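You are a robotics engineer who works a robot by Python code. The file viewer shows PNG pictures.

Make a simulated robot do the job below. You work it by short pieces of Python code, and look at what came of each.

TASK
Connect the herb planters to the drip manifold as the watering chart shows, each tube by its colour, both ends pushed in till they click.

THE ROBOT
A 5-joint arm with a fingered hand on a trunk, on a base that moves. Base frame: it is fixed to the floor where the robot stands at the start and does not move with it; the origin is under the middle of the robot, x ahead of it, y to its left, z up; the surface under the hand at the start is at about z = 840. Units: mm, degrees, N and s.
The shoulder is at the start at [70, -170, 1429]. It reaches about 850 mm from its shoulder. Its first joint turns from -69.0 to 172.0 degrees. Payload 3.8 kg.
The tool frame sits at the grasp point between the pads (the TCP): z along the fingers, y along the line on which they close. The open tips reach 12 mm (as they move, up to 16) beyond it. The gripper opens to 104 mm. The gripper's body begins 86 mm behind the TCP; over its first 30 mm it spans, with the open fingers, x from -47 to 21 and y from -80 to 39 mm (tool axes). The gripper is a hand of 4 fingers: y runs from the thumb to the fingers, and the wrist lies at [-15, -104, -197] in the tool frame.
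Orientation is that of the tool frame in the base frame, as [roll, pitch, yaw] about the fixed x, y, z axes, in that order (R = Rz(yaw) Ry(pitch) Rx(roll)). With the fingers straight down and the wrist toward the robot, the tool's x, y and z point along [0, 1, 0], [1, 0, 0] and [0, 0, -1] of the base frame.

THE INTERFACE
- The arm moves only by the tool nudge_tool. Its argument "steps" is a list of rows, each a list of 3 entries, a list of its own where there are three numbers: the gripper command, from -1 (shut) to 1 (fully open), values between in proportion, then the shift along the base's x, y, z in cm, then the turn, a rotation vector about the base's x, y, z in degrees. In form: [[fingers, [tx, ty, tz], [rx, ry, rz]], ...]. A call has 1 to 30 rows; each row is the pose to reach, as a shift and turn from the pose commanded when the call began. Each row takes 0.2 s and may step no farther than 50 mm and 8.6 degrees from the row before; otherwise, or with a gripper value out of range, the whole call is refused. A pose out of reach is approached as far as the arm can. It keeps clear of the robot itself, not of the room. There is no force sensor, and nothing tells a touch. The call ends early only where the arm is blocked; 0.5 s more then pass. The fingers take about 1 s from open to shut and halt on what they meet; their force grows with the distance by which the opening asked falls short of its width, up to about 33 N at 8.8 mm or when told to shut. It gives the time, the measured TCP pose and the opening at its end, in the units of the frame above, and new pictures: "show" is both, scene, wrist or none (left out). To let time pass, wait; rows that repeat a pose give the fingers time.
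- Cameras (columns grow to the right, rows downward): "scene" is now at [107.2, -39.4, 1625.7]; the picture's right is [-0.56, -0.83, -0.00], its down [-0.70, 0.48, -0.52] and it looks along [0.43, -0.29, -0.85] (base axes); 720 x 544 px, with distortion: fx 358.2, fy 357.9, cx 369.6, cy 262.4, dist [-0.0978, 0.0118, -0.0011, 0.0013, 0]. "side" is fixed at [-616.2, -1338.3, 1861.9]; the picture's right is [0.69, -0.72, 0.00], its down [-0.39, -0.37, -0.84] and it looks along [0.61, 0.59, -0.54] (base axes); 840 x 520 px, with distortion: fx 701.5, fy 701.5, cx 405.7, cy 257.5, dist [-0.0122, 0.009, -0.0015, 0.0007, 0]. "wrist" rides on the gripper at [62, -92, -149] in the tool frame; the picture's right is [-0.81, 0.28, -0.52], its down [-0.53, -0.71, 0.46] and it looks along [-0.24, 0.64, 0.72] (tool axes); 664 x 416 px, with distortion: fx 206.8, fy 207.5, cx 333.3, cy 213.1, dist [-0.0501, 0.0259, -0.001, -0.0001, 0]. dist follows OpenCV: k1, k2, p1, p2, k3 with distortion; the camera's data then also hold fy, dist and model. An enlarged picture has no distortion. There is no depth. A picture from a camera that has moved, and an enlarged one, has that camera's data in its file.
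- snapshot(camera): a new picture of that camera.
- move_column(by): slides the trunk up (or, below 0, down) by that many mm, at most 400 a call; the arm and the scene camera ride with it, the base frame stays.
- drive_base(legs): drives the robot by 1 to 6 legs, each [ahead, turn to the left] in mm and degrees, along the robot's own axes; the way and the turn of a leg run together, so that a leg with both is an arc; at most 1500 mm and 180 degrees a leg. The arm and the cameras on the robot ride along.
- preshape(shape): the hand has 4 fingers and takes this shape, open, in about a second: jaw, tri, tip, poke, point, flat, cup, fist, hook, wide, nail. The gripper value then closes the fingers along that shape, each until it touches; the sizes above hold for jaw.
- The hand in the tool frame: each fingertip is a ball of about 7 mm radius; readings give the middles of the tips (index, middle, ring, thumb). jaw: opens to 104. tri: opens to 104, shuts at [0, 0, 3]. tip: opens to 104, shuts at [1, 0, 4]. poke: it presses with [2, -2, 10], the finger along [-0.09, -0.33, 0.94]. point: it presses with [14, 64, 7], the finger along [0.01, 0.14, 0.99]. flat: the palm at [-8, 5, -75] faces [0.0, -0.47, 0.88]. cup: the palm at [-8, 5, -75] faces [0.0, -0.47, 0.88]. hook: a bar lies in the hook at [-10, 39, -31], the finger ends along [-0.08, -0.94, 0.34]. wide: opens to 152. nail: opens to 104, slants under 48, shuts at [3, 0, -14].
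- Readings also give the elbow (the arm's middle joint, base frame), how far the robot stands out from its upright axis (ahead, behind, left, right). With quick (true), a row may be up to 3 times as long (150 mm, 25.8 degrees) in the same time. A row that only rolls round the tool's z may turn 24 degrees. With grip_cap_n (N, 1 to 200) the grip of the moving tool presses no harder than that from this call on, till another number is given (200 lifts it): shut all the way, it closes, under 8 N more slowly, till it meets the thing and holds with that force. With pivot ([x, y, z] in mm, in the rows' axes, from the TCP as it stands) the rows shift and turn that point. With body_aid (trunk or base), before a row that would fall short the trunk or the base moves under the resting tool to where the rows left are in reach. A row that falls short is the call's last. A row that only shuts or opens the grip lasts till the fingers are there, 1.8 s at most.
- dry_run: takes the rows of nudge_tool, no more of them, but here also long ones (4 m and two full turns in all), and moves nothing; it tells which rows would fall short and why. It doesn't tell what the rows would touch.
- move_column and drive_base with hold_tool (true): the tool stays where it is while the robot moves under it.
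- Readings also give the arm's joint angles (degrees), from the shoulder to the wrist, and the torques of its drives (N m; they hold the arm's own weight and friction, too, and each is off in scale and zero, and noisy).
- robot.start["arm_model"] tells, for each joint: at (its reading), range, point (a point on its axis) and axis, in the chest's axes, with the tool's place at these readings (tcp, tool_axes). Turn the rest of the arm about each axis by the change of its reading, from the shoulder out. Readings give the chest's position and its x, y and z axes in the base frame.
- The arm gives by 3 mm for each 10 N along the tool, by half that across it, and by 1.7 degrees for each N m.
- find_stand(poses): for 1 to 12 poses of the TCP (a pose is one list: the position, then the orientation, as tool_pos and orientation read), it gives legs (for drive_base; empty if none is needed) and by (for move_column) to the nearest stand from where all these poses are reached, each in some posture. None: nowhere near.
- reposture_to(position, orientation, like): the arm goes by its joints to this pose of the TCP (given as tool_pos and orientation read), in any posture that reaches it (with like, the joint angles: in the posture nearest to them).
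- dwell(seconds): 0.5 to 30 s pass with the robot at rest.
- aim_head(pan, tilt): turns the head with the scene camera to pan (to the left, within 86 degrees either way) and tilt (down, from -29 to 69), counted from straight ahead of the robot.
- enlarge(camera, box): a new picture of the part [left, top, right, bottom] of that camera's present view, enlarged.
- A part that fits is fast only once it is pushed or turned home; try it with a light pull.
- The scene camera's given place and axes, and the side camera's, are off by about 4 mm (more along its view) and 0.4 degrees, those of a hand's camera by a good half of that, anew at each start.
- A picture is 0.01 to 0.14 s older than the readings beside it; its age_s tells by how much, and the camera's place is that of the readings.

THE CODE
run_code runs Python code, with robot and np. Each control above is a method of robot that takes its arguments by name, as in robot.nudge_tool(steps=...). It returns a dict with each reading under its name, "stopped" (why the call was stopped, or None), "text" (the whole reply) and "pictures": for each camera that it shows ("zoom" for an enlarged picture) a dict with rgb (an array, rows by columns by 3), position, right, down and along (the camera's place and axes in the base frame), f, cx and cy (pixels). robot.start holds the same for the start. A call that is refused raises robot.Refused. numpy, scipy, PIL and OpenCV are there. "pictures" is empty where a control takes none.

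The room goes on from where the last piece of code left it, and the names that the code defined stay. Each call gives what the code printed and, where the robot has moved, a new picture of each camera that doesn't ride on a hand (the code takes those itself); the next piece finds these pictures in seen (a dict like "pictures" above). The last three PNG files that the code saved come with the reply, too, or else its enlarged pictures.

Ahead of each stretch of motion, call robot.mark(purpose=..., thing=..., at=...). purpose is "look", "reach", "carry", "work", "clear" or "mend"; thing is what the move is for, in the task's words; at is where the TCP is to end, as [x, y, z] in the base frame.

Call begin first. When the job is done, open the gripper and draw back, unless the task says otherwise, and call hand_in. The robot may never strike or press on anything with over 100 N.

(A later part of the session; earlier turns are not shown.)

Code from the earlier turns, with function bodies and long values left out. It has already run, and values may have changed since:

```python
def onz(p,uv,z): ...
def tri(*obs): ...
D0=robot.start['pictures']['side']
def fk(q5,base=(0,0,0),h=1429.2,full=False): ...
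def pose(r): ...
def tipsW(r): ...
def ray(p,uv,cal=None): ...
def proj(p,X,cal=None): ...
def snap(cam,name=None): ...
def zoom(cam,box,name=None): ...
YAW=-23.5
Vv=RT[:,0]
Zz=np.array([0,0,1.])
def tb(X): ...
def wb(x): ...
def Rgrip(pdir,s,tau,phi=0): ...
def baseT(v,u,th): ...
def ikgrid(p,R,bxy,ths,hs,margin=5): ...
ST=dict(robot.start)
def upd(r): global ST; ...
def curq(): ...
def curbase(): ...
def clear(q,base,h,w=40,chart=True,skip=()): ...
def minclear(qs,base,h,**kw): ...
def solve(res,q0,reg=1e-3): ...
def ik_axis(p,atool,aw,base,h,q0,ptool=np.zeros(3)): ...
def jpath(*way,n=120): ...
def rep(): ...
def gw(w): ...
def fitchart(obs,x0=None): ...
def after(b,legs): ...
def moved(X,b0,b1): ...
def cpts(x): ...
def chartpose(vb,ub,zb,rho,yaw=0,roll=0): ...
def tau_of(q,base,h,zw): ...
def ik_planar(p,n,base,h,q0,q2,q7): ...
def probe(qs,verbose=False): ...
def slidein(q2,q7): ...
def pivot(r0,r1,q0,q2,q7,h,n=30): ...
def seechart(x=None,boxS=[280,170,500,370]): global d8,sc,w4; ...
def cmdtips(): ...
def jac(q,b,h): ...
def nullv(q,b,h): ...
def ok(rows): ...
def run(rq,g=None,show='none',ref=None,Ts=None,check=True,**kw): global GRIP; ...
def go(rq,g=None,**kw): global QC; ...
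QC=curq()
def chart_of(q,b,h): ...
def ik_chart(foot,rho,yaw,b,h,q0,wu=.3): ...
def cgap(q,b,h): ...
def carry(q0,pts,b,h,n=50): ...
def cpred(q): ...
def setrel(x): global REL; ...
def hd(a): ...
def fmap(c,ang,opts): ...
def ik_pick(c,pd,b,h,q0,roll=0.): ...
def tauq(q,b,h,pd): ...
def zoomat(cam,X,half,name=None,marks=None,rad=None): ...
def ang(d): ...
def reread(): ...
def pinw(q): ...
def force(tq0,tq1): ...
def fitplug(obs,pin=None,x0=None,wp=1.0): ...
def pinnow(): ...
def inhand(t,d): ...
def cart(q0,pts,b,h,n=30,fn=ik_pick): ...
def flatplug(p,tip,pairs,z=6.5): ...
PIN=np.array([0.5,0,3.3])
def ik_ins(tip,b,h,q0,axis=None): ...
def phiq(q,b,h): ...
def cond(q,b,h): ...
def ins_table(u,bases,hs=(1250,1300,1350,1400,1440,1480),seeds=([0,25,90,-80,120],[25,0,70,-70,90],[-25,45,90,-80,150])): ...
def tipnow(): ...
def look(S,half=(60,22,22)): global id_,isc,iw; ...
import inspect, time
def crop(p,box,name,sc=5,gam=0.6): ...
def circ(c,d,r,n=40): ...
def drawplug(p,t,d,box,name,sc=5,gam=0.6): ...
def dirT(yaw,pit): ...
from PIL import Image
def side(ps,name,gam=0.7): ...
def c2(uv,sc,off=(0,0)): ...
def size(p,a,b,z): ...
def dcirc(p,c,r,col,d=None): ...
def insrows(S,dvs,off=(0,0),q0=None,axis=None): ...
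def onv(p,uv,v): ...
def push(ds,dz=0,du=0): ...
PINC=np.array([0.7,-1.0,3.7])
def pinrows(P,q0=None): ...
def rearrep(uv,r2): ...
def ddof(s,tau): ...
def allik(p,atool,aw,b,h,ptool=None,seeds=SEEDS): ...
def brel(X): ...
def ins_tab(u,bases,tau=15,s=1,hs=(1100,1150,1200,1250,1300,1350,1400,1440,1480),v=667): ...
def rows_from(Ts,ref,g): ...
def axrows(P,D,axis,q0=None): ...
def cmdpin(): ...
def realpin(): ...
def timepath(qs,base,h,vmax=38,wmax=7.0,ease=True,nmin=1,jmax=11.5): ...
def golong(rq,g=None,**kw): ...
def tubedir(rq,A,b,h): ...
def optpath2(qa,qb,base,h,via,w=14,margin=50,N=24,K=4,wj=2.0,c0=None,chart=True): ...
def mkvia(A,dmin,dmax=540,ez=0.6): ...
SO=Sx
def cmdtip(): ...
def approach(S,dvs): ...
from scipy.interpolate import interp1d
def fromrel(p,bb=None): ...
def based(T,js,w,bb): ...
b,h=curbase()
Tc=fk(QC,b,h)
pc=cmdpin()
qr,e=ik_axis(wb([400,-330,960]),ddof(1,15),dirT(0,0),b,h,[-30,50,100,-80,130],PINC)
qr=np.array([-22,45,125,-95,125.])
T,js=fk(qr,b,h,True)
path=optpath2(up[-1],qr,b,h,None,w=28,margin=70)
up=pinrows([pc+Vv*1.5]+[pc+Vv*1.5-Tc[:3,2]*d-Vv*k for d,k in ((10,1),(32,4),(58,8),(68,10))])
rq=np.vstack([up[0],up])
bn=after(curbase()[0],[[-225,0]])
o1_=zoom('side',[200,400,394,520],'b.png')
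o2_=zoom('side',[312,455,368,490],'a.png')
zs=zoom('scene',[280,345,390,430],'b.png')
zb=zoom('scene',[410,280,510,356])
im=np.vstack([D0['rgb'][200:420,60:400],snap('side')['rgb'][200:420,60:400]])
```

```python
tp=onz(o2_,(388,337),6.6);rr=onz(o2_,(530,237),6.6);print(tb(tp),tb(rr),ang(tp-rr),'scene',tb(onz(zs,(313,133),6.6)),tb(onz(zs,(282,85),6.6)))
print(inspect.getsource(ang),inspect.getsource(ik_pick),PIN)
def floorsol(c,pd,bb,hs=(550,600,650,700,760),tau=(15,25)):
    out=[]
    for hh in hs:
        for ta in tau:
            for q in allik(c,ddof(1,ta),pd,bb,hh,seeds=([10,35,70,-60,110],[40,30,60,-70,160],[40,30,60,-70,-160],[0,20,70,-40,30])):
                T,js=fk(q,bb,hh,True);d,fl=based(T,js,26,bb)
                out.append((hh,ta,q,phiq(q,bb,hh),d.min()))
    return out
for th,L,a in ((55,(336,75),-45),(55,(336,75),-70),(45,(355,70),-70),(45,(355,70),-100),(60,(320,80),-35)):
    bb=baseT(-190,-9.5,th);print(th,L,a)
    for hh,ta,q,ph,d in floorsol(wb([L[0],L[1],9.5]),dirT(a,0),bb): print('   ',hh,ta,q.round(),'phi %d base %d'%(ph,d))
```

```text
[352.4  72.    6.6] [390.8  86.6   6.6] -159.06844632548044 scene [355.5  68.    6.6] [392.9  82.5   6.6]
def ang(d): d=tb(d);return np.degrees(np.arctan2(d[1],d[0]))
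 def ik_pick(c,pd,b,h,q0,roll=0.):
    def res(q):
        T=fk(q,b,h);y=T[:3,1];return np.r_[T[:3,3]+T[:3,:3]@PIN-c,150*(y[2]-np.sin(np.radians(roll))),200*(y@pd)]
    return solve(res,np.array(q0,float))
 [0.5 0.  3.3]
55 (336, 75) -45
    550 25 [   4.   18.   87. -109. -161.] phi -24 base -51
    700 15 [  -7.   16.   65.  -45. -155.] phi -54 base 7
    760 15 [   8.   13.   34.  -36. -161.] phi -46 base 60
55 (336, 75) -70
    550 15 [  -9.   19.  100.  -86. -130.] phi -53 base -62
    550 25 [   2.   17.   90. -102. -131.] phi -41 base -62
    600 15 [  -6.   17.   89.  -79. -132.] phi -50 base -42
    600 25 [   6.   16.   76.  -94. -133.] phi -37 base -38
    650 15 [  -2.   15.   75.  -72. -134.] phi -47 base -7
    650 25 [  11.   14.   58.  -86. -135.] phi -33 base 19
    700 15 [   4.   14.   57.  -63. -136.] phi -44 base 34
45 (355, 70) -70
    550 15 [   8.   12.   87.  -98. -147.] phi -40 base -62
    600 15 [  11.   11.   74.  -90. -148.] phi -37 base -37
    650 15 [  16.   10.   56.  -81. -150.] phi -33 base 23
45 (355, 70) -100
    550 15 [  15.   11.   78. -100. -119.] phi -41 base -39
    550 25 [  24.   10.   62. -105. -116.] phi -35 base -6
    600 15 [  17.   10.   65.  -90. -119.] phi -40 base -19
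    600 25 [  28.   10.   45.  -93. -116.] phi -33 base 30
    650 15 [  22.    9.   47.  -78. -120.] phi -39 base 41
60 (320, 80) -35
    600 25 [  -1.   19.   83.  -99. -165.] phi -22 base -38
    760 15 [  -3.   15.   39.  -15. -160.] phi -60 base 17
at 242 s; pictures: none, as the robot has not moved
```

```python
b0=(0,0,0)
def zonemap(a,z=9.5,xs=range(600,199,-50),ys=range(-100,-651,-50),taus=(10,20,32)):
    pd=np.array([np.cos(np.radians(a)),np.sin(np.radians(a)),0]);print('dir',a,' y:',' '.join('%4d'%y for y in ys))
    for x in xs:
        row=[]
        for y in ys:
            s='   .'
            for ta in taus:
                ok=False
                for ph in (0,-6,6):
                    R=Rgrip(pd,1,ta,ph);p=np.array([x,y,z])-R@PINC
                    S=ikgrid(p,R,(0,0),np.array([-YAW,-YAW+0.01]),np.arange(550,900,10.))
                    for r in S:
                        T,js=fk(r[2:],b0,r[1],True)
                        if based(T,js,26,b0)[0].min()>20 and (r[3]>2 or r[2]>10): ok=True;s='%4d'%ta;break
                    if ok:break
                if ok:break
            row.append(s)
        print('  x %3d     '%x,' '.join(row))
for a in (-120,-90,-60,-30,0,30,60,90): zonemap(a)
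```

```text
dir -120  y: -100 -150 -200 -250 -300 -350 -400 -450 -500 -550 -600 -650
  x 600         .    .    .    .    .    .    .    .    .    .    .    .
  x 550         .    .    .    .    .    .    .    .    .    .    .    .
  x 500         .    .    .    .    .    .    .    .    .    .    .    .
  x 450         .    .    .    .    .    .    .    .    .    .    .    .
  x 400         .    .    .    .    .    .    .    .    .    .    .    .
  x 350         .    .    .    .    .    .   32   32   32    .    .    .
  x 300         .    .    .    .    .   32   32    .    .    .    .    .
  x 250         .    .    .    .   32   32    .    .    .    .    .    .
  x 200         .    .    .    .    .    .    .    .    .    .    .    .
dir -90  y: -100 -150 -200 -250 -300 -350 -400 -450 -500 -550 -600 -650
  x 600         .    .    .    .    .    .    .    .    .    .    .    .
  x 550         .    .    .    .    .    .    .    .    .    .    .    .
  x 500         .    .    .    .    .    .    .    .    .    .    .    .
  x 450         .    .    .    .    .    .    .   10    .    .    .    .
  x 400         .    .    .    .    .    .    .   10    .    .    .    .
  x 350         .    .    .    .    .    .    .   10   10    .    .    .
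  x 300         .    .    .    .    .    .    .   10    .   20   20    .
  x 250         .    .    .    .    .    .    .    .    .   20   20   20
  x 200         .    .    .    .    .    .    .    .    .    .    .    .
dir -60  y: -100 -150 -200 -250 -300 -350 -400 -450 -500 -550 -600 -650
  x 600         .    .    .    .    .    .    .    .    .    .    .    .
  x 550         .    .    .    .    .    .    .    .    .    .    .    .
  x 500         .    .    .    .    .    .    .    .    .    .    .    .
  x 450         .    .    .    .    .    .    .    .    .    .    .    .
  x 400         .    .    .    .    .    .    .    .   10   10   10    .
  x 350         .    .    .    .    .    .    .    .   10   10   10   20
  x 300         .    .    .    .    .    .    .   10   10   10   10   10
  x 250         .    .    .    .    .    .    .   10   10   10   10   10
  x 200         .    .    .    .    .    .    .   10   10   10   10   10
dir -30  y: -100 -150 -200 -250 -300 -350 -400 -450 -500 -550 -600 -650
  x 600         .    .    .    .    .    .    .    .    .    .    .    .
  x 550         .    .    .    .    .    .    .    .    .    .    .    .
  x 500         .    .    .    .    .    .    .    .    .    .    .    .
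  x 450         .    .    .    .    .    .    .    .    .    .    .    .
  x 400         .    .    .    .    .    .    .    .    .   10   10   20
  x 350         .    .    .    .    .    .    .    .    .   10   10   10
  x 300         .    .    .    .    .    .    .    .   10   10   10   10
  x 250         .    .    .    .    .    .    .    .   10   10   10   10
  x 200         .    .    .    .    .    .    .    .   10   10   10   10
dir 0  y: -100 -150 -200 -250 -300 -350 -400 -450 -500 -550 -600 -650
  x 600         .    .    .    .    .    .    .    .    .    .    .    .
  x 550         .    .    .    .    .    .    .    .    .   32    .    .
  x 500         .    .    .    .    .    .    .    .    .   10    .    .
  x 450         .    .    .    .    .    .    .    .   10   10   10   10
  x 400         .    .    .    .    .    .    .    .   10   10   10   10
  x 350         .    .    .    .    .    .    .    .   10   10   10   10
  x 300         .    .    .    .    .    .    .   10   10   10   10   10
  x 250         .    .    .    .    .    .    .   10   10   10   10   10
  x 200         .    .    .    .    .    .    .   10   10   10   20   10
dir 30  y: -100 -150 -200 -250 -300 -350 -400 -450 -500 -550 -600 -650
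  x 600         .    .    .    .    .    .    .   10   20    .    .    .
  x 550         .    .    .    .    .    .   32   20   10   10    .    .
  x 500         .    .    .    .    .    .    .   20   10   10    .    .
  x 450         .    .    .    .    .    .    .   20   10    .    .    .
  x 400         .    .    .    .    .    .   20   20   10   10    .    .
  x 350         .    .    .    .    .    .    .   10   10   10   32    .
  x 300         .    .    .    .    .    .   20   10   10   20   20   32
  x 250         .    .    .    .    .    .    .   10   20   10   20   10
  x 200         .    .    .    .    .    .    .   20   10   10   10   10
dir 60  y: -100 -150 -200 -250 -300 -350 -400 -450 -500 -550 -600 -650
  x 600         .    .    .   10    .    .    .    .    .    .    .    .
  x 550         .    .    .   10    .    .    .    .    .    .    .    .
  x 500         .    .    .   10    .    .    .    .    .    .    .    .
  x 450         .    .    .   10    .    .    .    .    .    .    .    .
  x 400         .    .    .    .    .   10    .    .    .    .    .    .
  x 350         .    .    .    .    .    .    .    .    .    .    .    .
  x 300         .    .    .    .    .   32   20   10   10    .    .    .
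  x 250         .    .    .    .    .   20   10   10   10   10   10    .
  x 200         .    .    .    .    .   32   10   10   10   10   10   10
dir 90  y: -100 -150 -200 -250 -300 -350 -400 -450 -500 -550 -600 -650
  x 600         .    .    .    .    .    .    .    .    .    .    .    .
  x 550         .    .    .    .    .    .    .    .    .    .    .    .
  x 500         .    .    .    .    .    .    .    .    .    .    .    .
  x 450         .    .    .    .    .    .    .    .    .    .    .    .
  x 400         .    .    .    .    .    .    .    .    .    .    .    .
  x 350         .    .    .    .    .    .    .    .    .    .    .    .
  x 300         .    .    .    .    .    .    .    .    .    .    .    .
  x 250         .    .    .    .    .    .    .    .    .    .    .    .
  x 200         .    .    .    .    .    .   10   10   10    .    .    .
at 242 s; pictures: none, as the robot has not moved
```

```python
sp=np.array([(622,309),(580,310),(535,310),(505,304),(475,295),(440,294),(385,280),(355,267),(325,262),(290,243),(255,220),(205,211),(160,240)],float)
cp=np.array([(281,105),(276,150),(272,195),(264,228),(250,262),(256,305),(259,345),(259,383),(285,412),(292,465),(325,512)],float)
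fs=interp1d(np.linspace(0,1,len(sp)),sp,axis=0);OT=[]
for uv in cp:
    E=[tri((o1_,fs(s)),(zs,uv)) for s in np.linspace(0,1,240)];i=int(np.argmin([e[1][0] for e in E]));OT.append(E[i][0])
OT=np.array(OT);sl=np.r_[0,np.cumsum(np.linalg.norm(np.diff(OT,axis=0),axis=1))]
for X,s in zip(OT,sl): print(round(s),tb(X).round(),brel(X).round())
b,h=curbase()
for i in (3,4,5):
    P=OT[i];Tt=OT[i-1]-OT[i+1];Tt/=np.linalg.norm(Tt);S=[]
    for hh in (560,620,680,740):
        for s0 in ([30,-5,60,-60,90],[30,-5,60,-60,-90],[30,-5,60,-20,45],[10,-5,80,-20,90]):
            def res(q):
                T,js=fk(q,b,hh,True);d,fl=based(T,js,30,b)
                return np.r_[3*(T[:3,3]+T[:3,:3]@PINC-P),100*T[:3,1]@Tt,np.maximum(45-d,0)*0.7,np.maximum(15-fl,0),2*np.maximum(-15-q[1],0),np.maximum(30-q[2],0),10*(T[:3,2]@Tt)]
            q,e=solve(res,np.array(s0,float))
            if not any(np.abs(q-x[1]).max()<4 and x[2]==hh for x in S): S.append((e,q,hh))
    for e,q,hh in sorted(S,key=lambda x:x[0])[:6]:
        T,js=fk(q,b,hh,True);d,fl=based(T,js,30,b)
        print(i,hh,q.round(),'e %.0f'%e,'yT %.2f xT %.2f'%(T[:3,1]@Tt,T[:3,0]@Tt),'base',d.min().round(),'floor',fl.min().round(),'phi %d'%phiq(q,b,hh),'fingers',(brel(T[:3,2]+[b[0],b[1],0])).round(1),T[2,2].round(1))
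```

```text
0 [378.  85.  10.] [ 566. -106.]
31 [348.  94.  13.] [541. -88.]
63 [318. 101.  19.] [515. -71.]
86 [298. 110.  24.] [499. -56.]
110 [277. 122.  30.] [484. -38.]
146 [246. 121.  48.] [454. -28.]
184 [217. 121.  73.] [426. -18.]
220 [191. 122.  97.] [402.  -7.]
267 [164. 107. 133.] [373. -13.]
333 [127. 103. 187.] [336.  -3.]
395 [ 93.  86. 236.] [298.  -7.]
3 680 [ 24. -10.  43. -53. -48.] e 6 yT 0.00 xT -0.94 base 45.0 floor 10.0 phi -20 fingers [-0.2 -0.3] -0.9
3 620 [ 38.  -8.  30. -91. 138.] e 6 yT -0.01 xT 0.99 base 61.0 floor 9.0 phi -22 fingers [0.1 0.5] -0.9
3 740 [ 22.  -9.  27. -18. -52.] e 6 yT 0.01 xT -0.85 base 43.0 floor 14.0 phi -9 fingers [ 0.1 -0.3] -0.9
3 620 [ 34. -10.  38. -73. -42.] e 9 yT -0.00 xT -0.99 base 44.0 floor 7.0 phi -31 fingers [-0.4 -0.3] -0.8
3 680 [ 32.  -7.  29. -73. 142.] e 9 yT -0.00 xT 1.00 base 74.0 floor 7.0 phi -31 fingers [0.3 0.5] -0.8
3 560 [ 45. -10.  28. -85. -37.] e 12 yT -0.01 xT -1.00 base 43.0 floor 5.0 phi -40 fingers [-0.6 -0.4] -0.7
4 620 [ 38.  -9.  30. -93. 127.] e 2 yT -0.00 xT 1.00 base 61.0 floor 13.0 phi -24 fingers [-0.1  0.6] -0.8
4 620 [ 34. -12.  38. -78. -59.] e 4 yT 0.00 xT -0.95 base 45.0 floor 13.0 phi -30 fingers [-0.3 -0.4] -0.8
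4 680 [ 32.  -8.  30. -76. 133.] e 4 yT -0.00 xT 0.98 base 75.0 floor 11.0 phi -31 fingers [0.2 0.6] -0.8
4 680 [ 32. -12.  30. -58. -64.] e 5 yT 0.00 xT -0.90 base 76.0 floor 13.0 phi -26 fingers [-0.2 -0.4] -0.9
4 560 [ 45. -13.  27. -89. -53.] e 6 yT -0.00 xT -0.99 base 43.0 floor 11.0 phi -36 fingers [-0.5 -0.5] -0.7
4 740 [ 22. -11.  30. -30. -73.] e 7 yT 0.00 xT -0.72 base 52.0 floor 16.0 phi -18 fingers [ 0.2 -0.4] -0.9
5 680 [ 33.  -9.  30. -86. 123.] e 2 yT 0.00 xT 0.97 base 82.0 floor 30.0 phi -27 fingers [-0.1  0.6] -0.8
5 620 [ 38. -14.  30. -86. -71.] e 3 yT 0.00 xT -0.95 base 67.0 floor 31.0 phi -29 fingers [-0.4 -0.5] -0.8
5 560 [ 45. -15.  27. -98. -65.] e 3 yT 0.00 xT -0.98 base 43.0 floor 30.0 phi -32 fingers [-0.5 -0.5] -0.7
5 740 [ 26.  -9.  30. -66. 134.] e 5 yT 0.00 xT 0.88 base 80.0 floor 28.0 phi -34 fingers [0.2 0.6] -0.8
5 680 [ 33. -13.  30. -71. -78.] e 5 yT 0.00 xT -0.87 base 85.0 floor 32.0 phi -27 fingers [-0.2 -0.5] -0.9
5 740 [ 26. -13.  30. -51. -87.] e 7 yT 0.00 xT -0.72 base 80.0 floor 32.0 phi -25 fingers [ 0.1 -0.4] -0.9
at 242 s; pictures: none, as the robot has not moved
```

```python
b,h=curbase();HO=680
PO=OT[5];TO=OT[4]-OT[6];TO/=np.linalg.norm(TO)
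def ik_tube(P,Tt,b,hh,q0,wz=6):
    def res(q):
        T=fk(q,b,hh);return np.r_[3*(T[:3,3]+T[:3,:3]@PINC-P),100*T[:3,1]@Tt,2*np.maximum(-15-q[1],0),2*np.maximum(32-q[2],0),wz*(T[:3,2]@Tt)]
    return solve(res,np.array(q0,float))
qo,e=ik_tube(PO,TO,b,HO,[33,-9,30,-86,123]);To=fk(qo,b,HO);print(qo,e)
qpre,e=ik_tube(PO-To[:3,2]*60,TO,b,HO,qo);print(qpre,e)
path=optpath2(QC,qpre,b,h,None,w=30,margin=70)
rq=timepath(path,b,h,vmax=44,wmax=8.4);print(len(rq),minclear(rq,b,h,w=30))
for hh in (1100,900,HO): print(hh,clear(qpre,b,hh)['table'])
robot.mark(purpose='mend',thing='reach for the orange tube on the floor',at=[float(x) for x in To[:3,3]])
go(rq,g=gw(30))
upd(robot.move_column(by=-400));upd(robot.move_column(by=HO-curbase()[1]));rep()
iw=snap('wrist','a.png')
id_=zoomat('side',PO,60,'b.png',np.array([PO]))
isc=zoomat('scene',PO,80,'c.png',np.array([PO]))
```

```text
[ 31.8  -9.1  32.  -86.6 123.4] 1.5093284784662717
[  36.8   -6.3   32.  -100.1  115.1] 0.5948190537049383
20 {'table': (3, 4), 'plR': (259, 4), 'plL': (250, 4), 'man': (265, 4), 'plantsR': (263, 4), 'plantsL': (297, 0), 'chart': (335, 4)}
1100 (68, 0)
900 (242, 15)
680 (414, 17)
t 246.3 tcp(tab) [264.6  83.8 707.8] w 29.4 q [  36.3   -6.2   33.1 -100.3  114.5] base(tab) [-188.1  -10.3] th 20.12 h 1291.6 | fk err [-0.5 -0.   2.3] [-0.  -0.1 -0. ]
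  q-QC [-0.5  0.1  1.1 -0.2 -0.6] lag(tab) [ 0.3 -0.4  0.2]
t 254.9 tcp(tab) [263.6  84.3  97.9] w 29.4 q [  36.1   -6.2   33.4 -100.3  114.5] base(tab) [-187.7   -9.2] th 20.12 h 680.6 | fk err [ 0.7 -0.1  0.7] [ 0.  -0.2 -0. ]
at 255 s; pictures: scene, side, a.png, b.png, c.png
```

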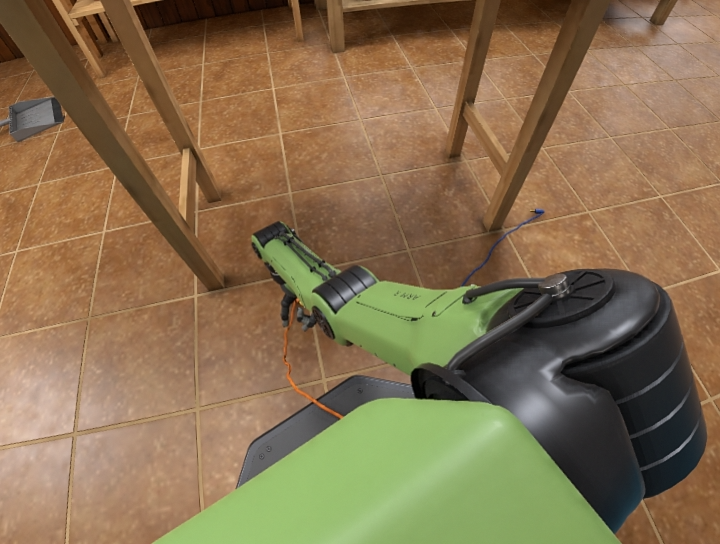

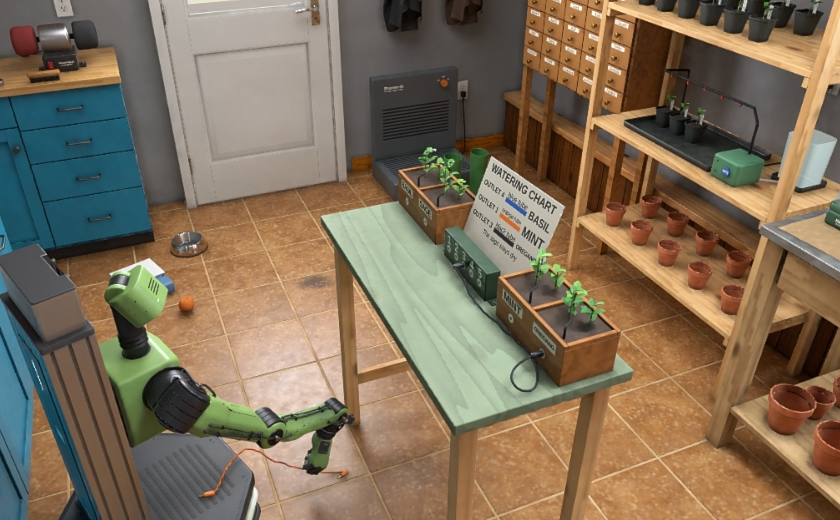

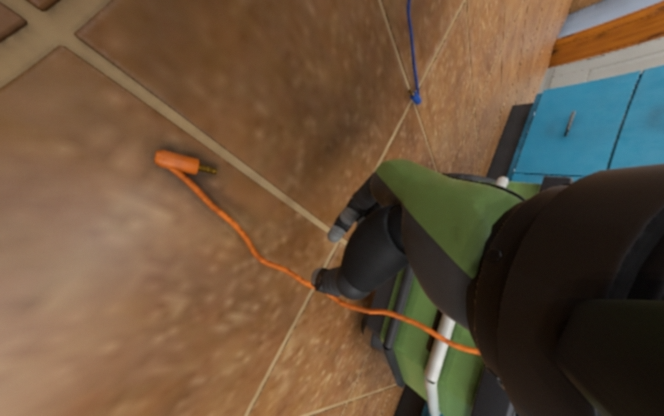

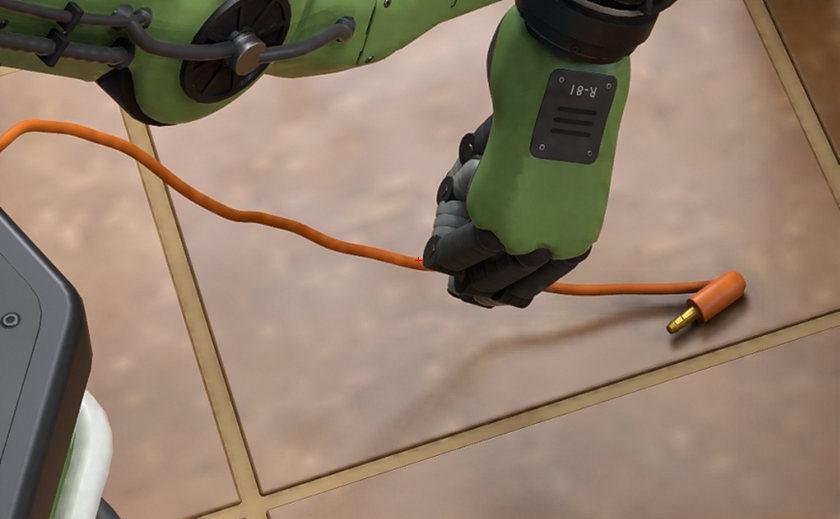

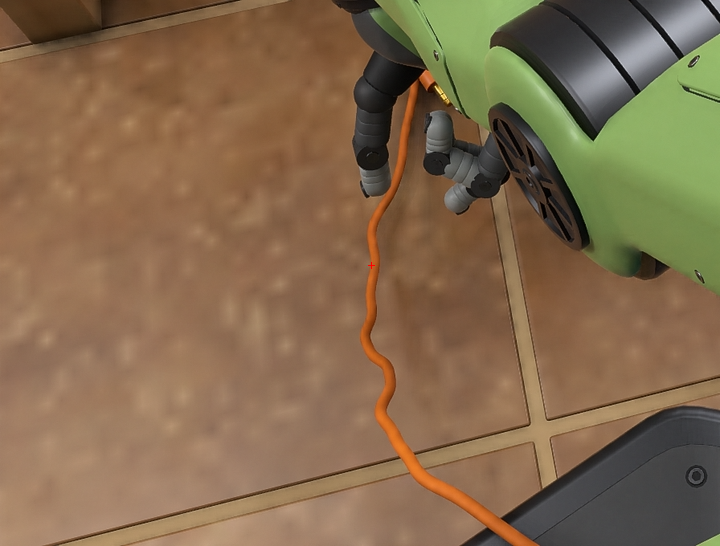

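```python
zb=zoom('wrist',[372,60,468,120],'a.png')
zo=zoomat('wrist',PO,80,'b.png',OT[3:8])
print([tb(onz(iw,uv,4)).round() for uv in ((417,100),(415,80),(411,40),(409,3))])
def gochk(rq,g=None,w=30,lim=15,skip=(),**kw):
    b,h=curbase();d=np.vstack([QC,rq]);dense=np.vstack([np.linspace(a,c,4) for a,c in zip(d,d[1:])])
    mc=minclear(dense,b,h,w=w);c0=clear(QC,b,h,w=w);c1=clear(rq[-1],b,h,w=w)
    bad={k:v for k,v in mc.items() if k not in skip and v[0]<min(lim,c0[k][0]-2,c1[k][0]-2)}
    assert not bad,bad
    return golong(rq,g,**kw)
```

```text
[array([ 139., -262.,    4.]), array([ 172., -276.,    4.]), array([ 229., -300.,    4.]), array([ 270., -322.,    4.])]
at 255 s; pictures: a.png, b.png
```

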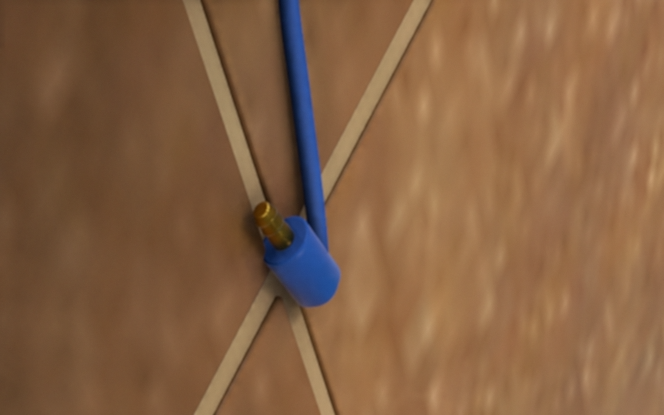

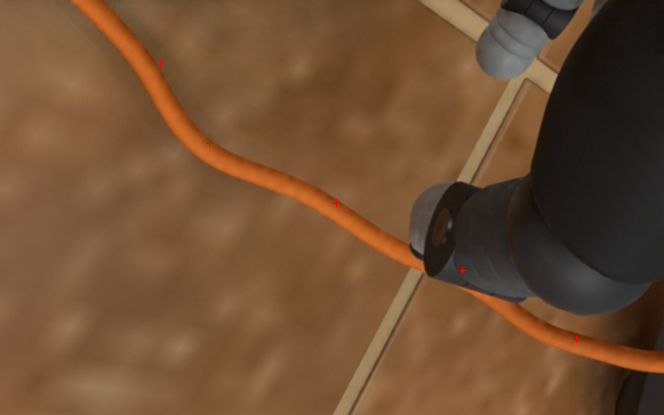

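```python
bt=onz(zb,(262,209),6.6);br_=onz(zb,(318,285),6.6);print('blue',tb(bt),tb(br_),ang(bt-br_),np.linalg.norm(bt-br_),brel(bt))
b,h=curbase()
for x,y in ((400,-480),(430,-510),(380,-520),(400,-560),(340,-540)):
    o=[]
    for a in (-25,0,25):
        pd=fromrel((np.cos(np.radians(a)),np.sin(np.radians(a)),0))-fromrel((0,0,0))
        q,e=ik_pick(fromrel((x,y,9.5)),pd,b,h,[5,40,60,-60,110]);o.append('%d: %s e%.0f tau %.0f'%(a,q.round(),e,np.degrees(np.arcsin(fk(q,b,h)[:3,2]@pd))))
    print(x,y,tb(fromrel((x,y,0))).round()[:2],' | '.join(o))
for x,y in ((400,-480),(430,-510),(380,-520),(400,-560),(340,-540)):
    for hh in (560,620,680):
        o=[]
        for a in (-25,0,25):
            pd=fromrel((np.cos(np.radians(a)),np.sin(np.radians(a)),0))-fromrel((0,0,0))
            q,e=ik_axis(fromrel((x,y,9.5)),ddof(1,20),pd,b,hh,[5,40,60,-60,110],PINC);o.append('%d: %s e%.0f phi %.0f'%(a,q.round(),e,phiq(q,b,hh)))
        print(x,y,hh,' | '.join(o))
```

```text
blue [ 173.8 -246.1    6.6] [ 136.9 -260.3    6.6] 21.01647130301504 39.56821699144415 [ 257.9 -346.8]
400 -480 [ 353. -322.] -25: [ 17.  25.  38. -63. 106.] e33 tau 2 | 0: [  5.  27.  51. -46.  94.] e27 tau 11 | 25: [ 2. 27. 28. 17. 91.] e0 tau 41
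430 -510 [ 391. -340.] -25: [ 22.  27.  29. -51. 108.] e38 tau 9 | 0: [ 12.  28.  37. -34.  93.] e25 tau 16 | 25: [  9.  28.  36. -15.  74.] e0 tau 18
380 -520 [ 348. -367.] -25: [ 16.  28.  36. -58. 107.] e27 tau 4 | 0: [  4.  30.  47. -42.  94.] e20 tau 11 | 25: [ -1.  31.  46. -18.  79.] e0 tau 16
400 -560 [ 381. -397.] -25: [ 20.  30.  25. -44. 109.] e31 tau 12 | 0: [ 13.  31.  29. -26.  92.] e17 tau 17 | 25: [ 14.  31.  26. -19.  65.] e0 tau 6
340 -540 [ 317. -399.] -25: [ 12.  30.  38. -59. 107.] e19 tau 2 | 0: [  0.  32.  50. -44.  94.] e14 tau 7 | 25: [ -6.  33.  50. -22.  78.] e0 tau 10
400 -480 560 -25: [ -4.  33.  85. -79. 126.] e0 phi -10 | 0: [-11.  36.  88. -63. 109.] e0 phi -5 | 25: [-18.  40.  88. -42.  94.] e0 phi 2
400 -480 620 -25: [ -1.  29.  71. -66. 126.] e0 phi -14 | 0: [ -7.  32.  73. -52. 106.] e0 phi -8 | 25: [-11.  34.  72. -33.  87.] e0 phi -0
400 -480 680 -25: [  5.  26.  51. -50. 123.] e0 phi -17 | 0: [  1.  27.  53. -38. 102.] e0 phi -11 | 25: [ -2.  28.  51. -20.  81.] e0 phi -2
430 -510 560 -25: [  3.  33.  75. -75. 122.] e0 phi -9 | 0: [ -4.  36.  79. -60. 105.] e0 phi -3 | 25: [-11.  40.  79. -39.  90.] e0 phi 5
430 -510 620 -25: [  7.  30.  59. -61. 121.] e0 phi -13 | 0: [  1.  32.  63. -48. 102.] e0 phi -7 | 25: [ -4.  34.  62. -28.  83.] e0 phi 2
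430 -510 680 -25: [ 17.  26.  32. -42. 118.] e0 phi -17 | 0: [ 12.  28.  37. -31.  97.] e0 phi -10 | 25: [  8.  28.  35. -12.  76.] e0 phi 1
380 -520 560 -25: [ -6.  36.  83. -76. 127.] e0 phi -6 | 0: [-14.  41.  86. -59. 112.] e0 phi -2 | 25: [-21.  45.  84. -36.  98.] e0 phi 4
380 -520 620 -25: [ -3.  32.  68. -63. 126.] e0 phi -10 | 0: [ -9.  35.  70. -47. 107.] e0 phi -5 | 25: [-13.  37.  68. -26.  90.] e0 phi 2
380 -520 680 -25: [  5.  29.  47. -47. 123.] e0 phi -14 | 0: [  1.  30.  48. -33. 102.] e0 phi -9 | 25: [ -2.  31.  45. -12.  81.] e0 phi 1
400 -560 560 -25: [  0.  37.  72. -71. 123.] e0 phi -4 | 0: [ -9.  41.  76. -54. 108.] e0 phi 0 | 25: [-15.  45.  75. -30.  95.] e0 phi 7
400 -560 620 -25: [  5.  33.  56. -57. 121.] e0 phi -9 | 0: [ -1.  36.  59. -42. 103.] e0 phi -3 | 25: [ -6.  38.  56. -19.  86.] e0 phi 5
400 -560 680 -25: [ 20.  30.  21. -34. 115.] e0 phi -14 | 0: [ 13.  31.  28. -23.  96.] e0 phi -7 | 25: [13. 31. 19.  3. 74.] e0 phi 5
340 -540 560 -25: [-13.  40.  86. -75. 131.] e0 phi -3 | 0: [-22.  45.  88. -55. 119.] e0 phi -0 | 25: [-29.  50.  84. -31. 106.] e0 phi 3
340 -540 620 -25: [ -9.  35.  71. -62. 129.] e0 phi -7 | 0: [-15.  38.  72. -44. 112.] e0 phi -4 | 25: [-19.  41.  68. -22.  95.] e0 phi 2
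340 -540 680 -25: [ -1.  31.  51. -46. 125.] e0 phi -12 | 0: [ -6.  33.  51. -31. 105.] e0 phi -7 | 25: [-7. 34. 46. -9. 85.] e0 phi 1
at 255 s; pictures: none, as the robot has not moved
```

```python
P2,e=tri((zo,(334,211)),(id_,(418,262)));print(tb(P2),e,tb(PO))
lag=realpin()-cmdpin();print(tb(lag))
PO2=(P2+PO)/2
qo,e=ik_tube(PO2-lag*0.5,TO,b,h,qo)
rq=timepath(jpath(QC,qo),b,h,vmax=24,nmin=4)
go(rq,g=np.linspace(gw(28),gw(22),len(rq)))
print(tb(realpin()),tb(PO2))
iw=zoomat('wrist',PO2,50,'a.png',np.array([pinnow()]))
id_=zoomat('side',PO2,28,'b.png',np.array([pinnow()]))
isc=zoomat('scene',PO2,35,'c.png',np.array([pinnow()]))
```

```text
[245.5 122.   47.2] [1.1, 1.1] [246.1 120.7  48.1]
[-0.7 -0.6 -1. ]
t 256.3 tcp(tab) [245.1 117.7  49.7] w 22.5 q [ 31.2  -9.1  32.6 -86.5 122.6] base(tab) [-187.7   -9.2] th 20.12 h 680.6 | fk err [ 0.2  0.3 -0.3] [ 0.1 -0.1  0. ]
  q-QC [-0.5  0.1  0.6  0.2 -0.8] lag(tab) [-1.  -0.8 -1.5]
[245.1 120.5  47. ] [245.8 121.3  47.6]
at 256 s; pictures: scene, side, a.png, b.png, c.png
```

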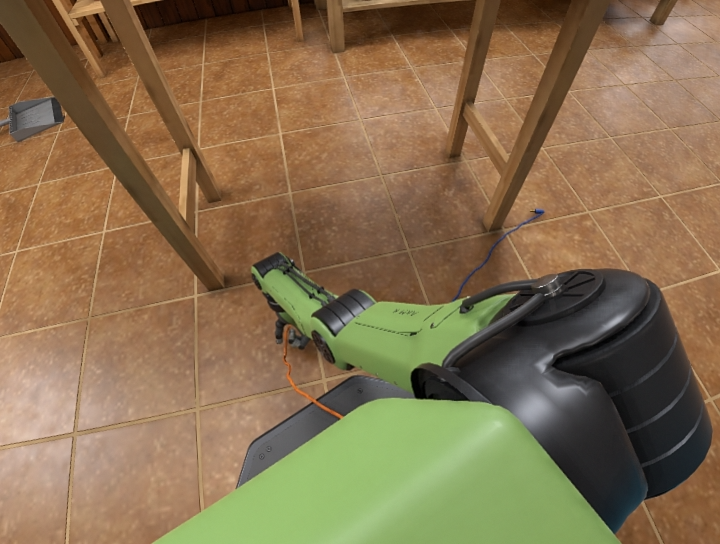

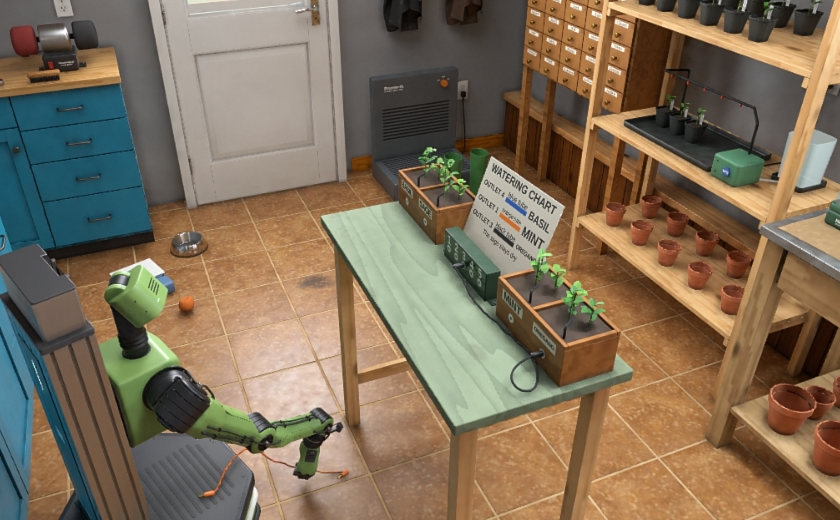

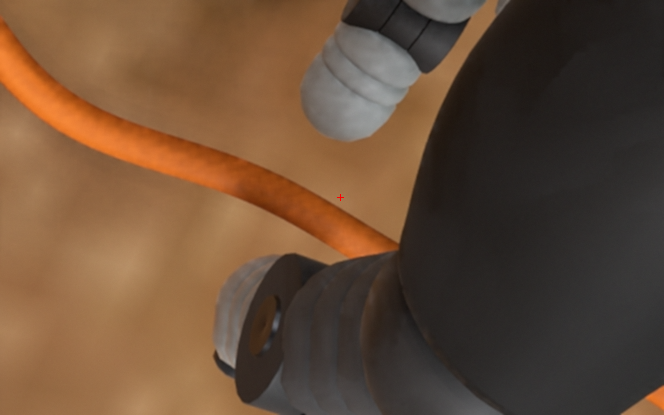

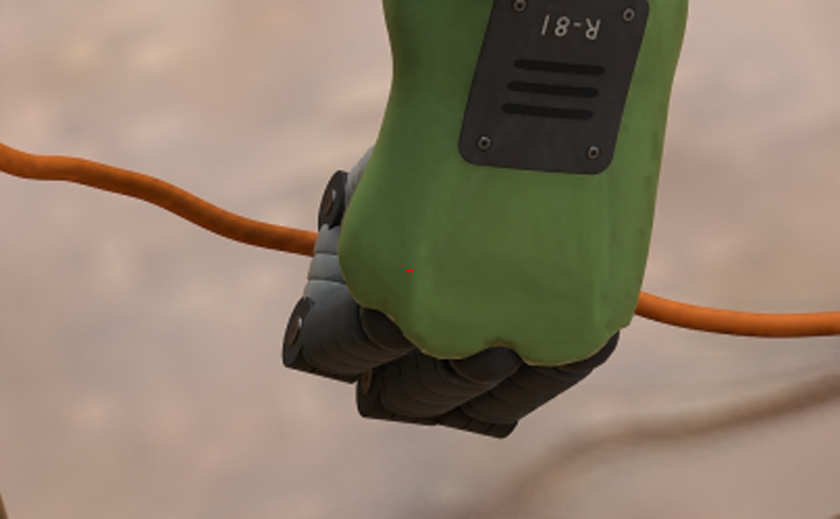

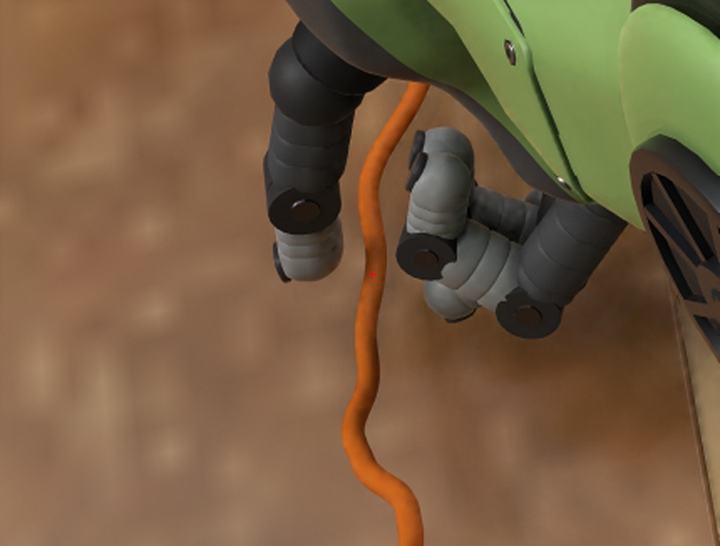

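```python
def lineoff(obs,P,Tt):
    """offset of a tube from P across its tangent; obs: (picture, uv1, uv2, weight) two points on its middle line"""
    T=pose(ST);A=[];B=[]
    for p,a,c,w in obs:
        o,d1=ray(p,a);o,d2=ray(p,c);n=np.cross(d1,d2);n/=np.linalg.norm(n);A.append(w*np.array([n@T[:3,1],n@T[:3,2]]));B.append(w*n@(o-P))
    A=np.array(A);B=np.array(B);x=np.linalg.lstsq(A,B,rcond=None)[0];return x,A@x-B,A,B
print(lineoff([(iw,(280,194),(350,238),2),(isc,(374,250),(369,310),1),(id_,(315,243),(500,278),1)],pinnow(),TO))
print(proj(isc,tipsW(ST)[[0,3]]).round(),proj(iw,tipsW(ST)[[0,3]]).round())
```

```text
(array([-2. ,  3.2]), array([-1. ,  2.7,  0.9]), array([[-1.7,  1. ],
       [-1. ,  0.3],
       [ 1. ,  0.3]]), array([ 7.7,  0.1, -1.9]))
[[447. 296.]
 [297. 253.]] [[375.  88.]
 [301. 323.]]
at 256 s; pictures: none, as the robot has not moved
```

```python
T=fk(QC,b,h);q1,e=ik_tube(cmdpin()+T[:3,2]*1.5-T[:3,1]*1.0,TO,b,h,QC)
go(np.array([q1,q1]),g=[gw(16),-1],grip_cap_n=10)
print(ST['fingertips'])
dl=fromrel((np.cos(np.radians(22)),np.sin(np.radians(22)),0))-fromrel((0,0,0))
Pf=fromrel((270,-551,28));Ph=Pf+dl*140+Zz*185
qh,e=ik_axis(Ph,ddof(1,15),dl,b,h,[4,28,80,-50,80],PINC);print(qh,e,phiq(qh,b,h))
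qf,e=ik_axis(Pf,ddof(1,15),dl,b,h,[-10,35,50,-20,90],PINC);print(qf,e,phiq(qf,b,h),based(*fk(qf,b,h,True),20,b)[0].min())
Pm=fromrel((470,-200,175))
def via(t,F):
    r=[]
    for ti,(T,js) in zip(t,F):
        d,fl=based(T,js,10,b);r+=[2*max(0,70-d.min()),1.5*max(0,48+min(1,ti/0.35)*140-T[2,3])]
    return np.array(r)
path=optpath2(QC,qh,b,h,via,K=3)
rq=timepath(path,b,h,vmax=36,wmax=8)
for q in rq: T,js=fk(q,b,h,True);print(q.round(),brel(T[:3,3]).round(),T[2,3].round(),based(T,js,10,b)[0].min().round())
iw=zoomat('wrist',PO2,50,'a.png')
```

```text
t 257.9 tcp(tab) [245.9 118.7  51.1] w 0.2 q [ 31.5  -9.2  32.  -86.1 123.2] base(tab) [-187.7   -9.2] th 20.12 h 680.6 | fk err [ 0.2  0.7 -2. ] [0.  0.1 0.1]
  q-QC [-0.1  0.1  0.   0.2 -0.5] lag(tab) [-0.3 -1.1 -1.1]
[[1.8, 7.5, 4.7], [-9.3, -3.4, -48.1], [-24.9, -6.8, -56.1], [0.0, -8.7, 4.0]]
[-21.7  50.9 103.2 -60.8 100.9] 2.616039876310957e-05 7.836166302371957
[-21.8  38.9  61.3 -19.   94.7] 9.098521331493053e-06 -1.2378584658672538 97.182228492827
[ 31.  -8.  36. -89. 122.] [459. -41.] 59.0 76.0
[ 29.  -6.  43. -93. 119.] [469. -64.] 75.0 75.0
[ 28.  -4.  51. -98. 116.] [478. -92.] 95.0 76.0
[  27.   -2.   58. -103.  113.] [ 484. -119.] 116.0 74.0
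[  25.    1.   64. -106.  109.] [ 487. -148.] 137.0 71.0
[  24.    3.   70. -109.  106.] [ 489. -177.] 156.0 70.0
[  23.    6.   76. -111.  103.] [ 490. -208.] 173.0 70.0
[  22.   10.   80. -111.   99.] [ 489. -241.] 187.0 71.0
[  19.   13.   85. -110.   97.] [ 487. -275.] 196.0 71.0
[  16.   17.   89. -106.   94.] [ 482. -309.] 201.0 70.0
[  12.   21.   93. -101.   93.] [ 473. -343.] 203.0 69.0
[  6.  25.  97. -95.  93.] [ 461. -376.] 204.0 69.0
[ -1.  31. 100. -87.  93.] [ 445. -408.] 204.0 77.0
[ -8.  36. 103. -79.  95.] [ 428. -439.] 206.0 104.0
[-14.  43. 104. -70.  98.] [ 412. -470.] 210.0 137.0
[-20.  48. 103. -64. 100.] [ 402. -492.] 214.0 161.0
[-22.  51. 103. -61. 101.] [ 398. -500.] 216.0 167.0
at 258 s; pictures: scene, side, a.png
```

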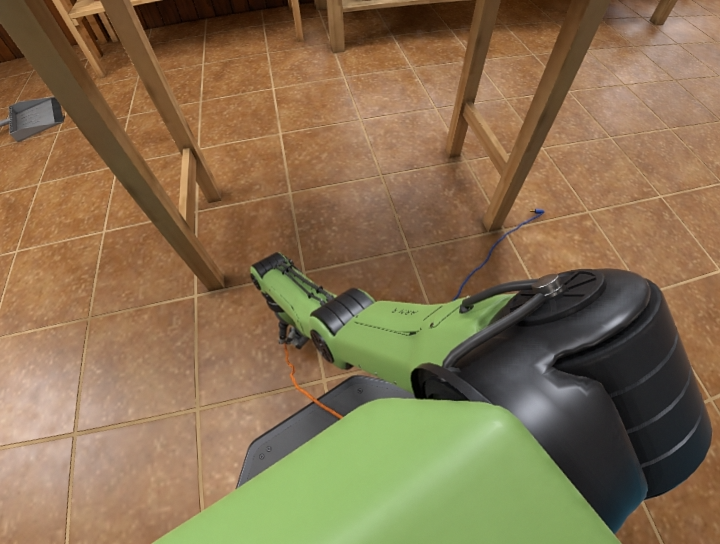

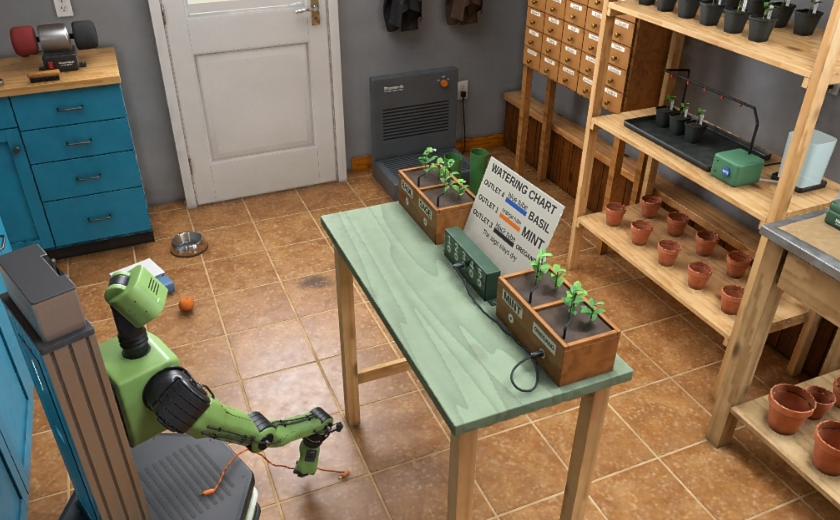

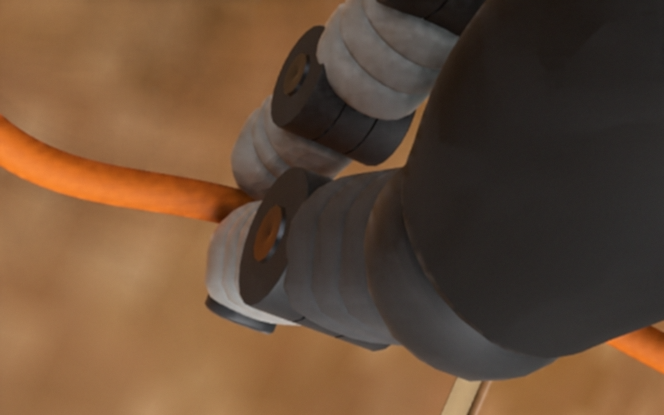

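```python
robot.mark(purpose='mend',thing='lay the orange tube plug where it can be pinched',at=[float(x) for x in Pf])
gochk(rq,w=10)
iw=snap('wrist','a.png')
id_=zoom('side',[190,410,370,520],'b.png')
```

```text
t 262.5 tcp(tab) [ 356.7 -342.8  215.2] w 0.2 q [-22.3  51.2 103.  -59.8 101.1] base(tab) [-187.7   -9.3] th 20.12 h 680.6 | fk err [ 0.5 -0.  -0.2] [-0.1  0.1 -0. ]
  q-QC [-0.6  0.3 -0.2  1.   0.2] lag(tab) [-1.3 -1.3 -1.5]
at 263 s; pictures: scene, side, a.png, b.png
```

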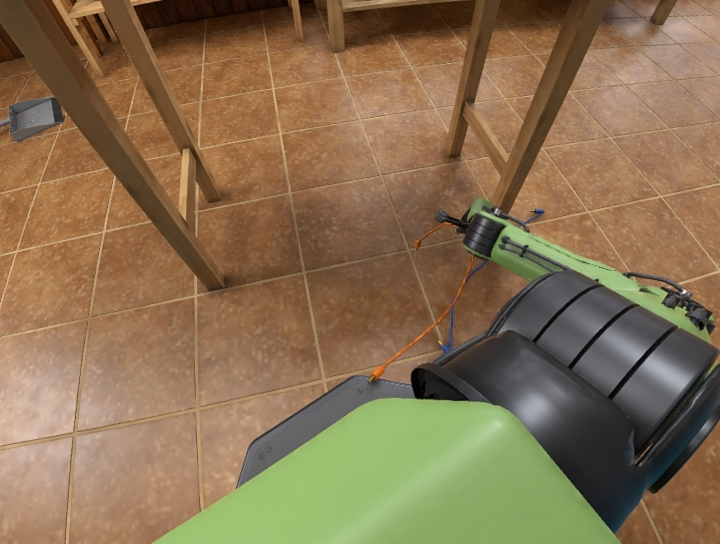

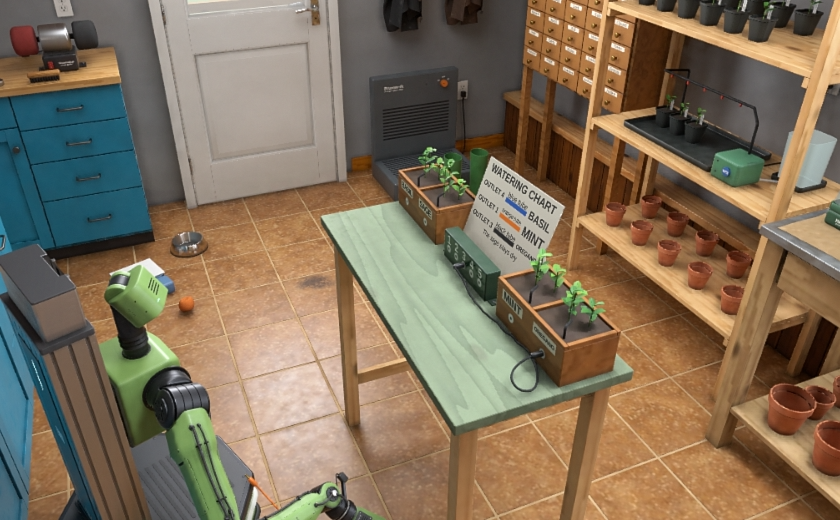

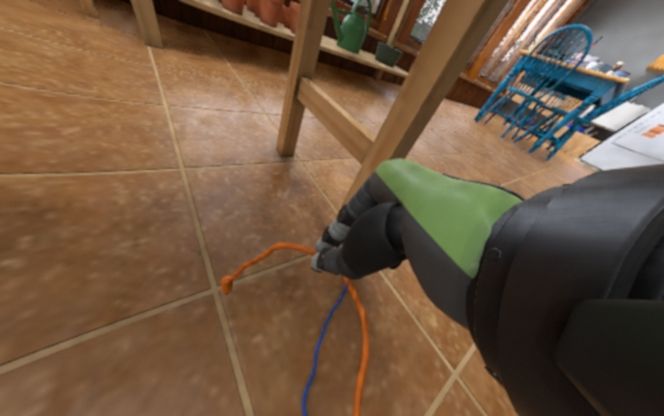

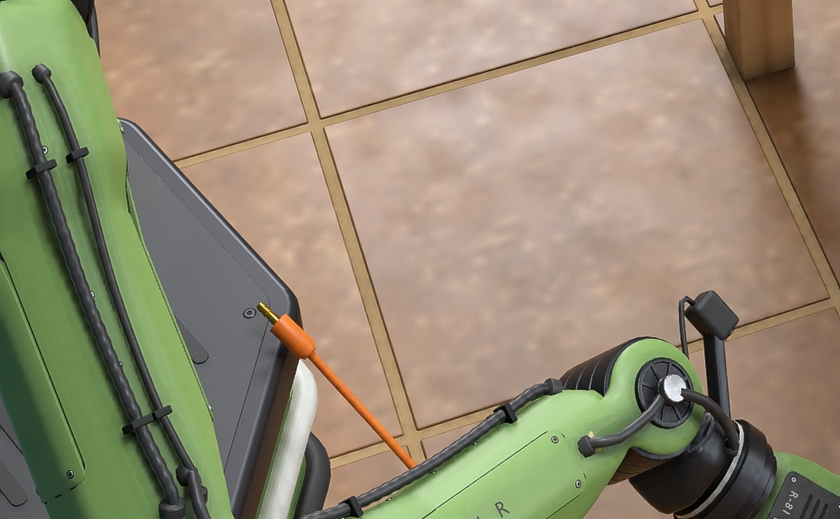

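```python
zl=zoom('scene',[395,215,455,260],'a.png');zw=zoom('wrist',[190,245,286,305],'b.png')
X,e=tri((snap('scene'),(418,243)),(iw,(227,285)));print(tb(X),brel(X),e,'P',brel(realpin()),realpin()[2])
```

```text
[ 418.4 -269.1   88.5] [ 479.7 -452.4] [1.8, 1.8] P [ 397.7 -499.3] 211.7068023400726
at 267 s; pictures: a.png, b.png
```

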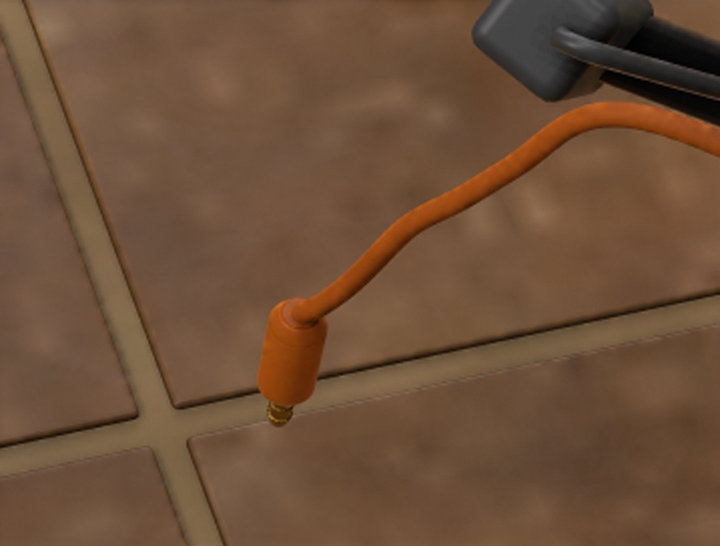

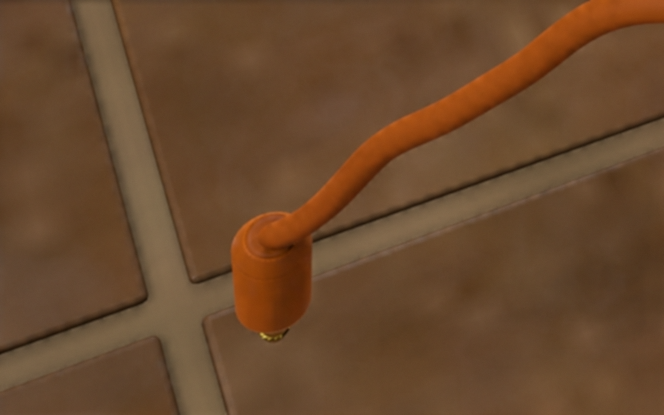

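```python
dl=fromrel((np.cos(np.radians(25)),np.sin(np.radians(25)),0))-fromrel((0,0,0))
p0=cmdpin();p0[2]=0
W=[(0,198),(2,172),(10,150),(36,136),(64,118),(90,90),(112,60),(128,38),(135,30)]
rq=axrows([p0-dl*d+Zz*z for d,z in W],ddof(1,15),dl)
Lp=p0+dl*42+(fromrel((0,8,0))-fromrel((0,0,0)))
r2=axrows([p0-dl*135+Zz*30,p0-dl*132+Zz*42,p0-dl*115+Zz*62,p0-dl*80+Zz*68,p0-dl*40+Zz*66,Lp-dl*40+Zz*60,Lp-dl*10+Zz*54,Lp+Zz*50],ddof(1,17),dl,q0=rq[-1])
al=np.vstack([rq,r2]);print(al.round(),[based(*fk(q,b,h,True),20,b)[0].min().round() for q in al],[round(phiq(q,b,h)) for q in al])
gochk(al,g=[-1]*len(rq)+[gw(24)]+[gw(28)]*7,w=20)
iw=snap('wrist','a.png')
iw=zoomat('wrist',Lp,80,'b.png')
isc=zoomat('scene',Lp,45,'c.png')
```

```text
[[-22.  50. 100. -56.  98.]
 [-20.  46.  95. -52.  95.]
 [-19.  44.  91. -48.  94.]
 [-23.  46.  89. -44.  96.]
 [-25.  46.  85. -38.  98.]
 [-26.  44.  79. -32.  98.]
 [-24.  42.  70. -24.  95.]
 [-22.  40.  63. -19.  93.]
 [-21.  39.  60. -16.  92.]
 [-21.  39.  58. -13.  93.]
 [-23.  41.  63. -16.  95.]
 [-25.  42.  70. -22.  97.]
 [-21.  41.  72. -26.  94.]
 [-15.  37.  71. -30.  89.]
 [ -8.  33.  68. -33.  84.]
 [ -3.  30.  64. -34.  80.]
 [ -1.  29.  61. -33.  78.]] [np.float64(158.0), np.float64(142.0), np.float64(130.0), np.float64(127.0), np.float64(130.0), np.float64(122.0), np.float64(111.0), np.float64(102.0), np.float64(100.0), np.float64(101.0), np.float64(108.0), np.float64(115.0), np.float64(103.0), np.float64(89.0), np.float64(71.0), np.float64(72.0), np.float64(72.0)] [7, 6, 5, 4, 3, 2, 1, 0, 0, 0, 0, 0, 1, 1, 0, -1, -1]
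t 271.3 tcp(tab) [ 384.7 -306.2   53. ] w 26.1 q [ -0.6  29.2  60.7 -32.7  78. ] base(tab) [-187.7   -9.3] th 20.12 h 680.6 | fk err [ 0.5 -0.  -1.2] [0. 0. 0.]
  q-QC [ 0.   0.  -0.5  0.7 -0.4] lag(tab) [-0.5 -1.4 -1.5]
at 271 s; pictures: scene, side, a.png, b.png, c.png
```

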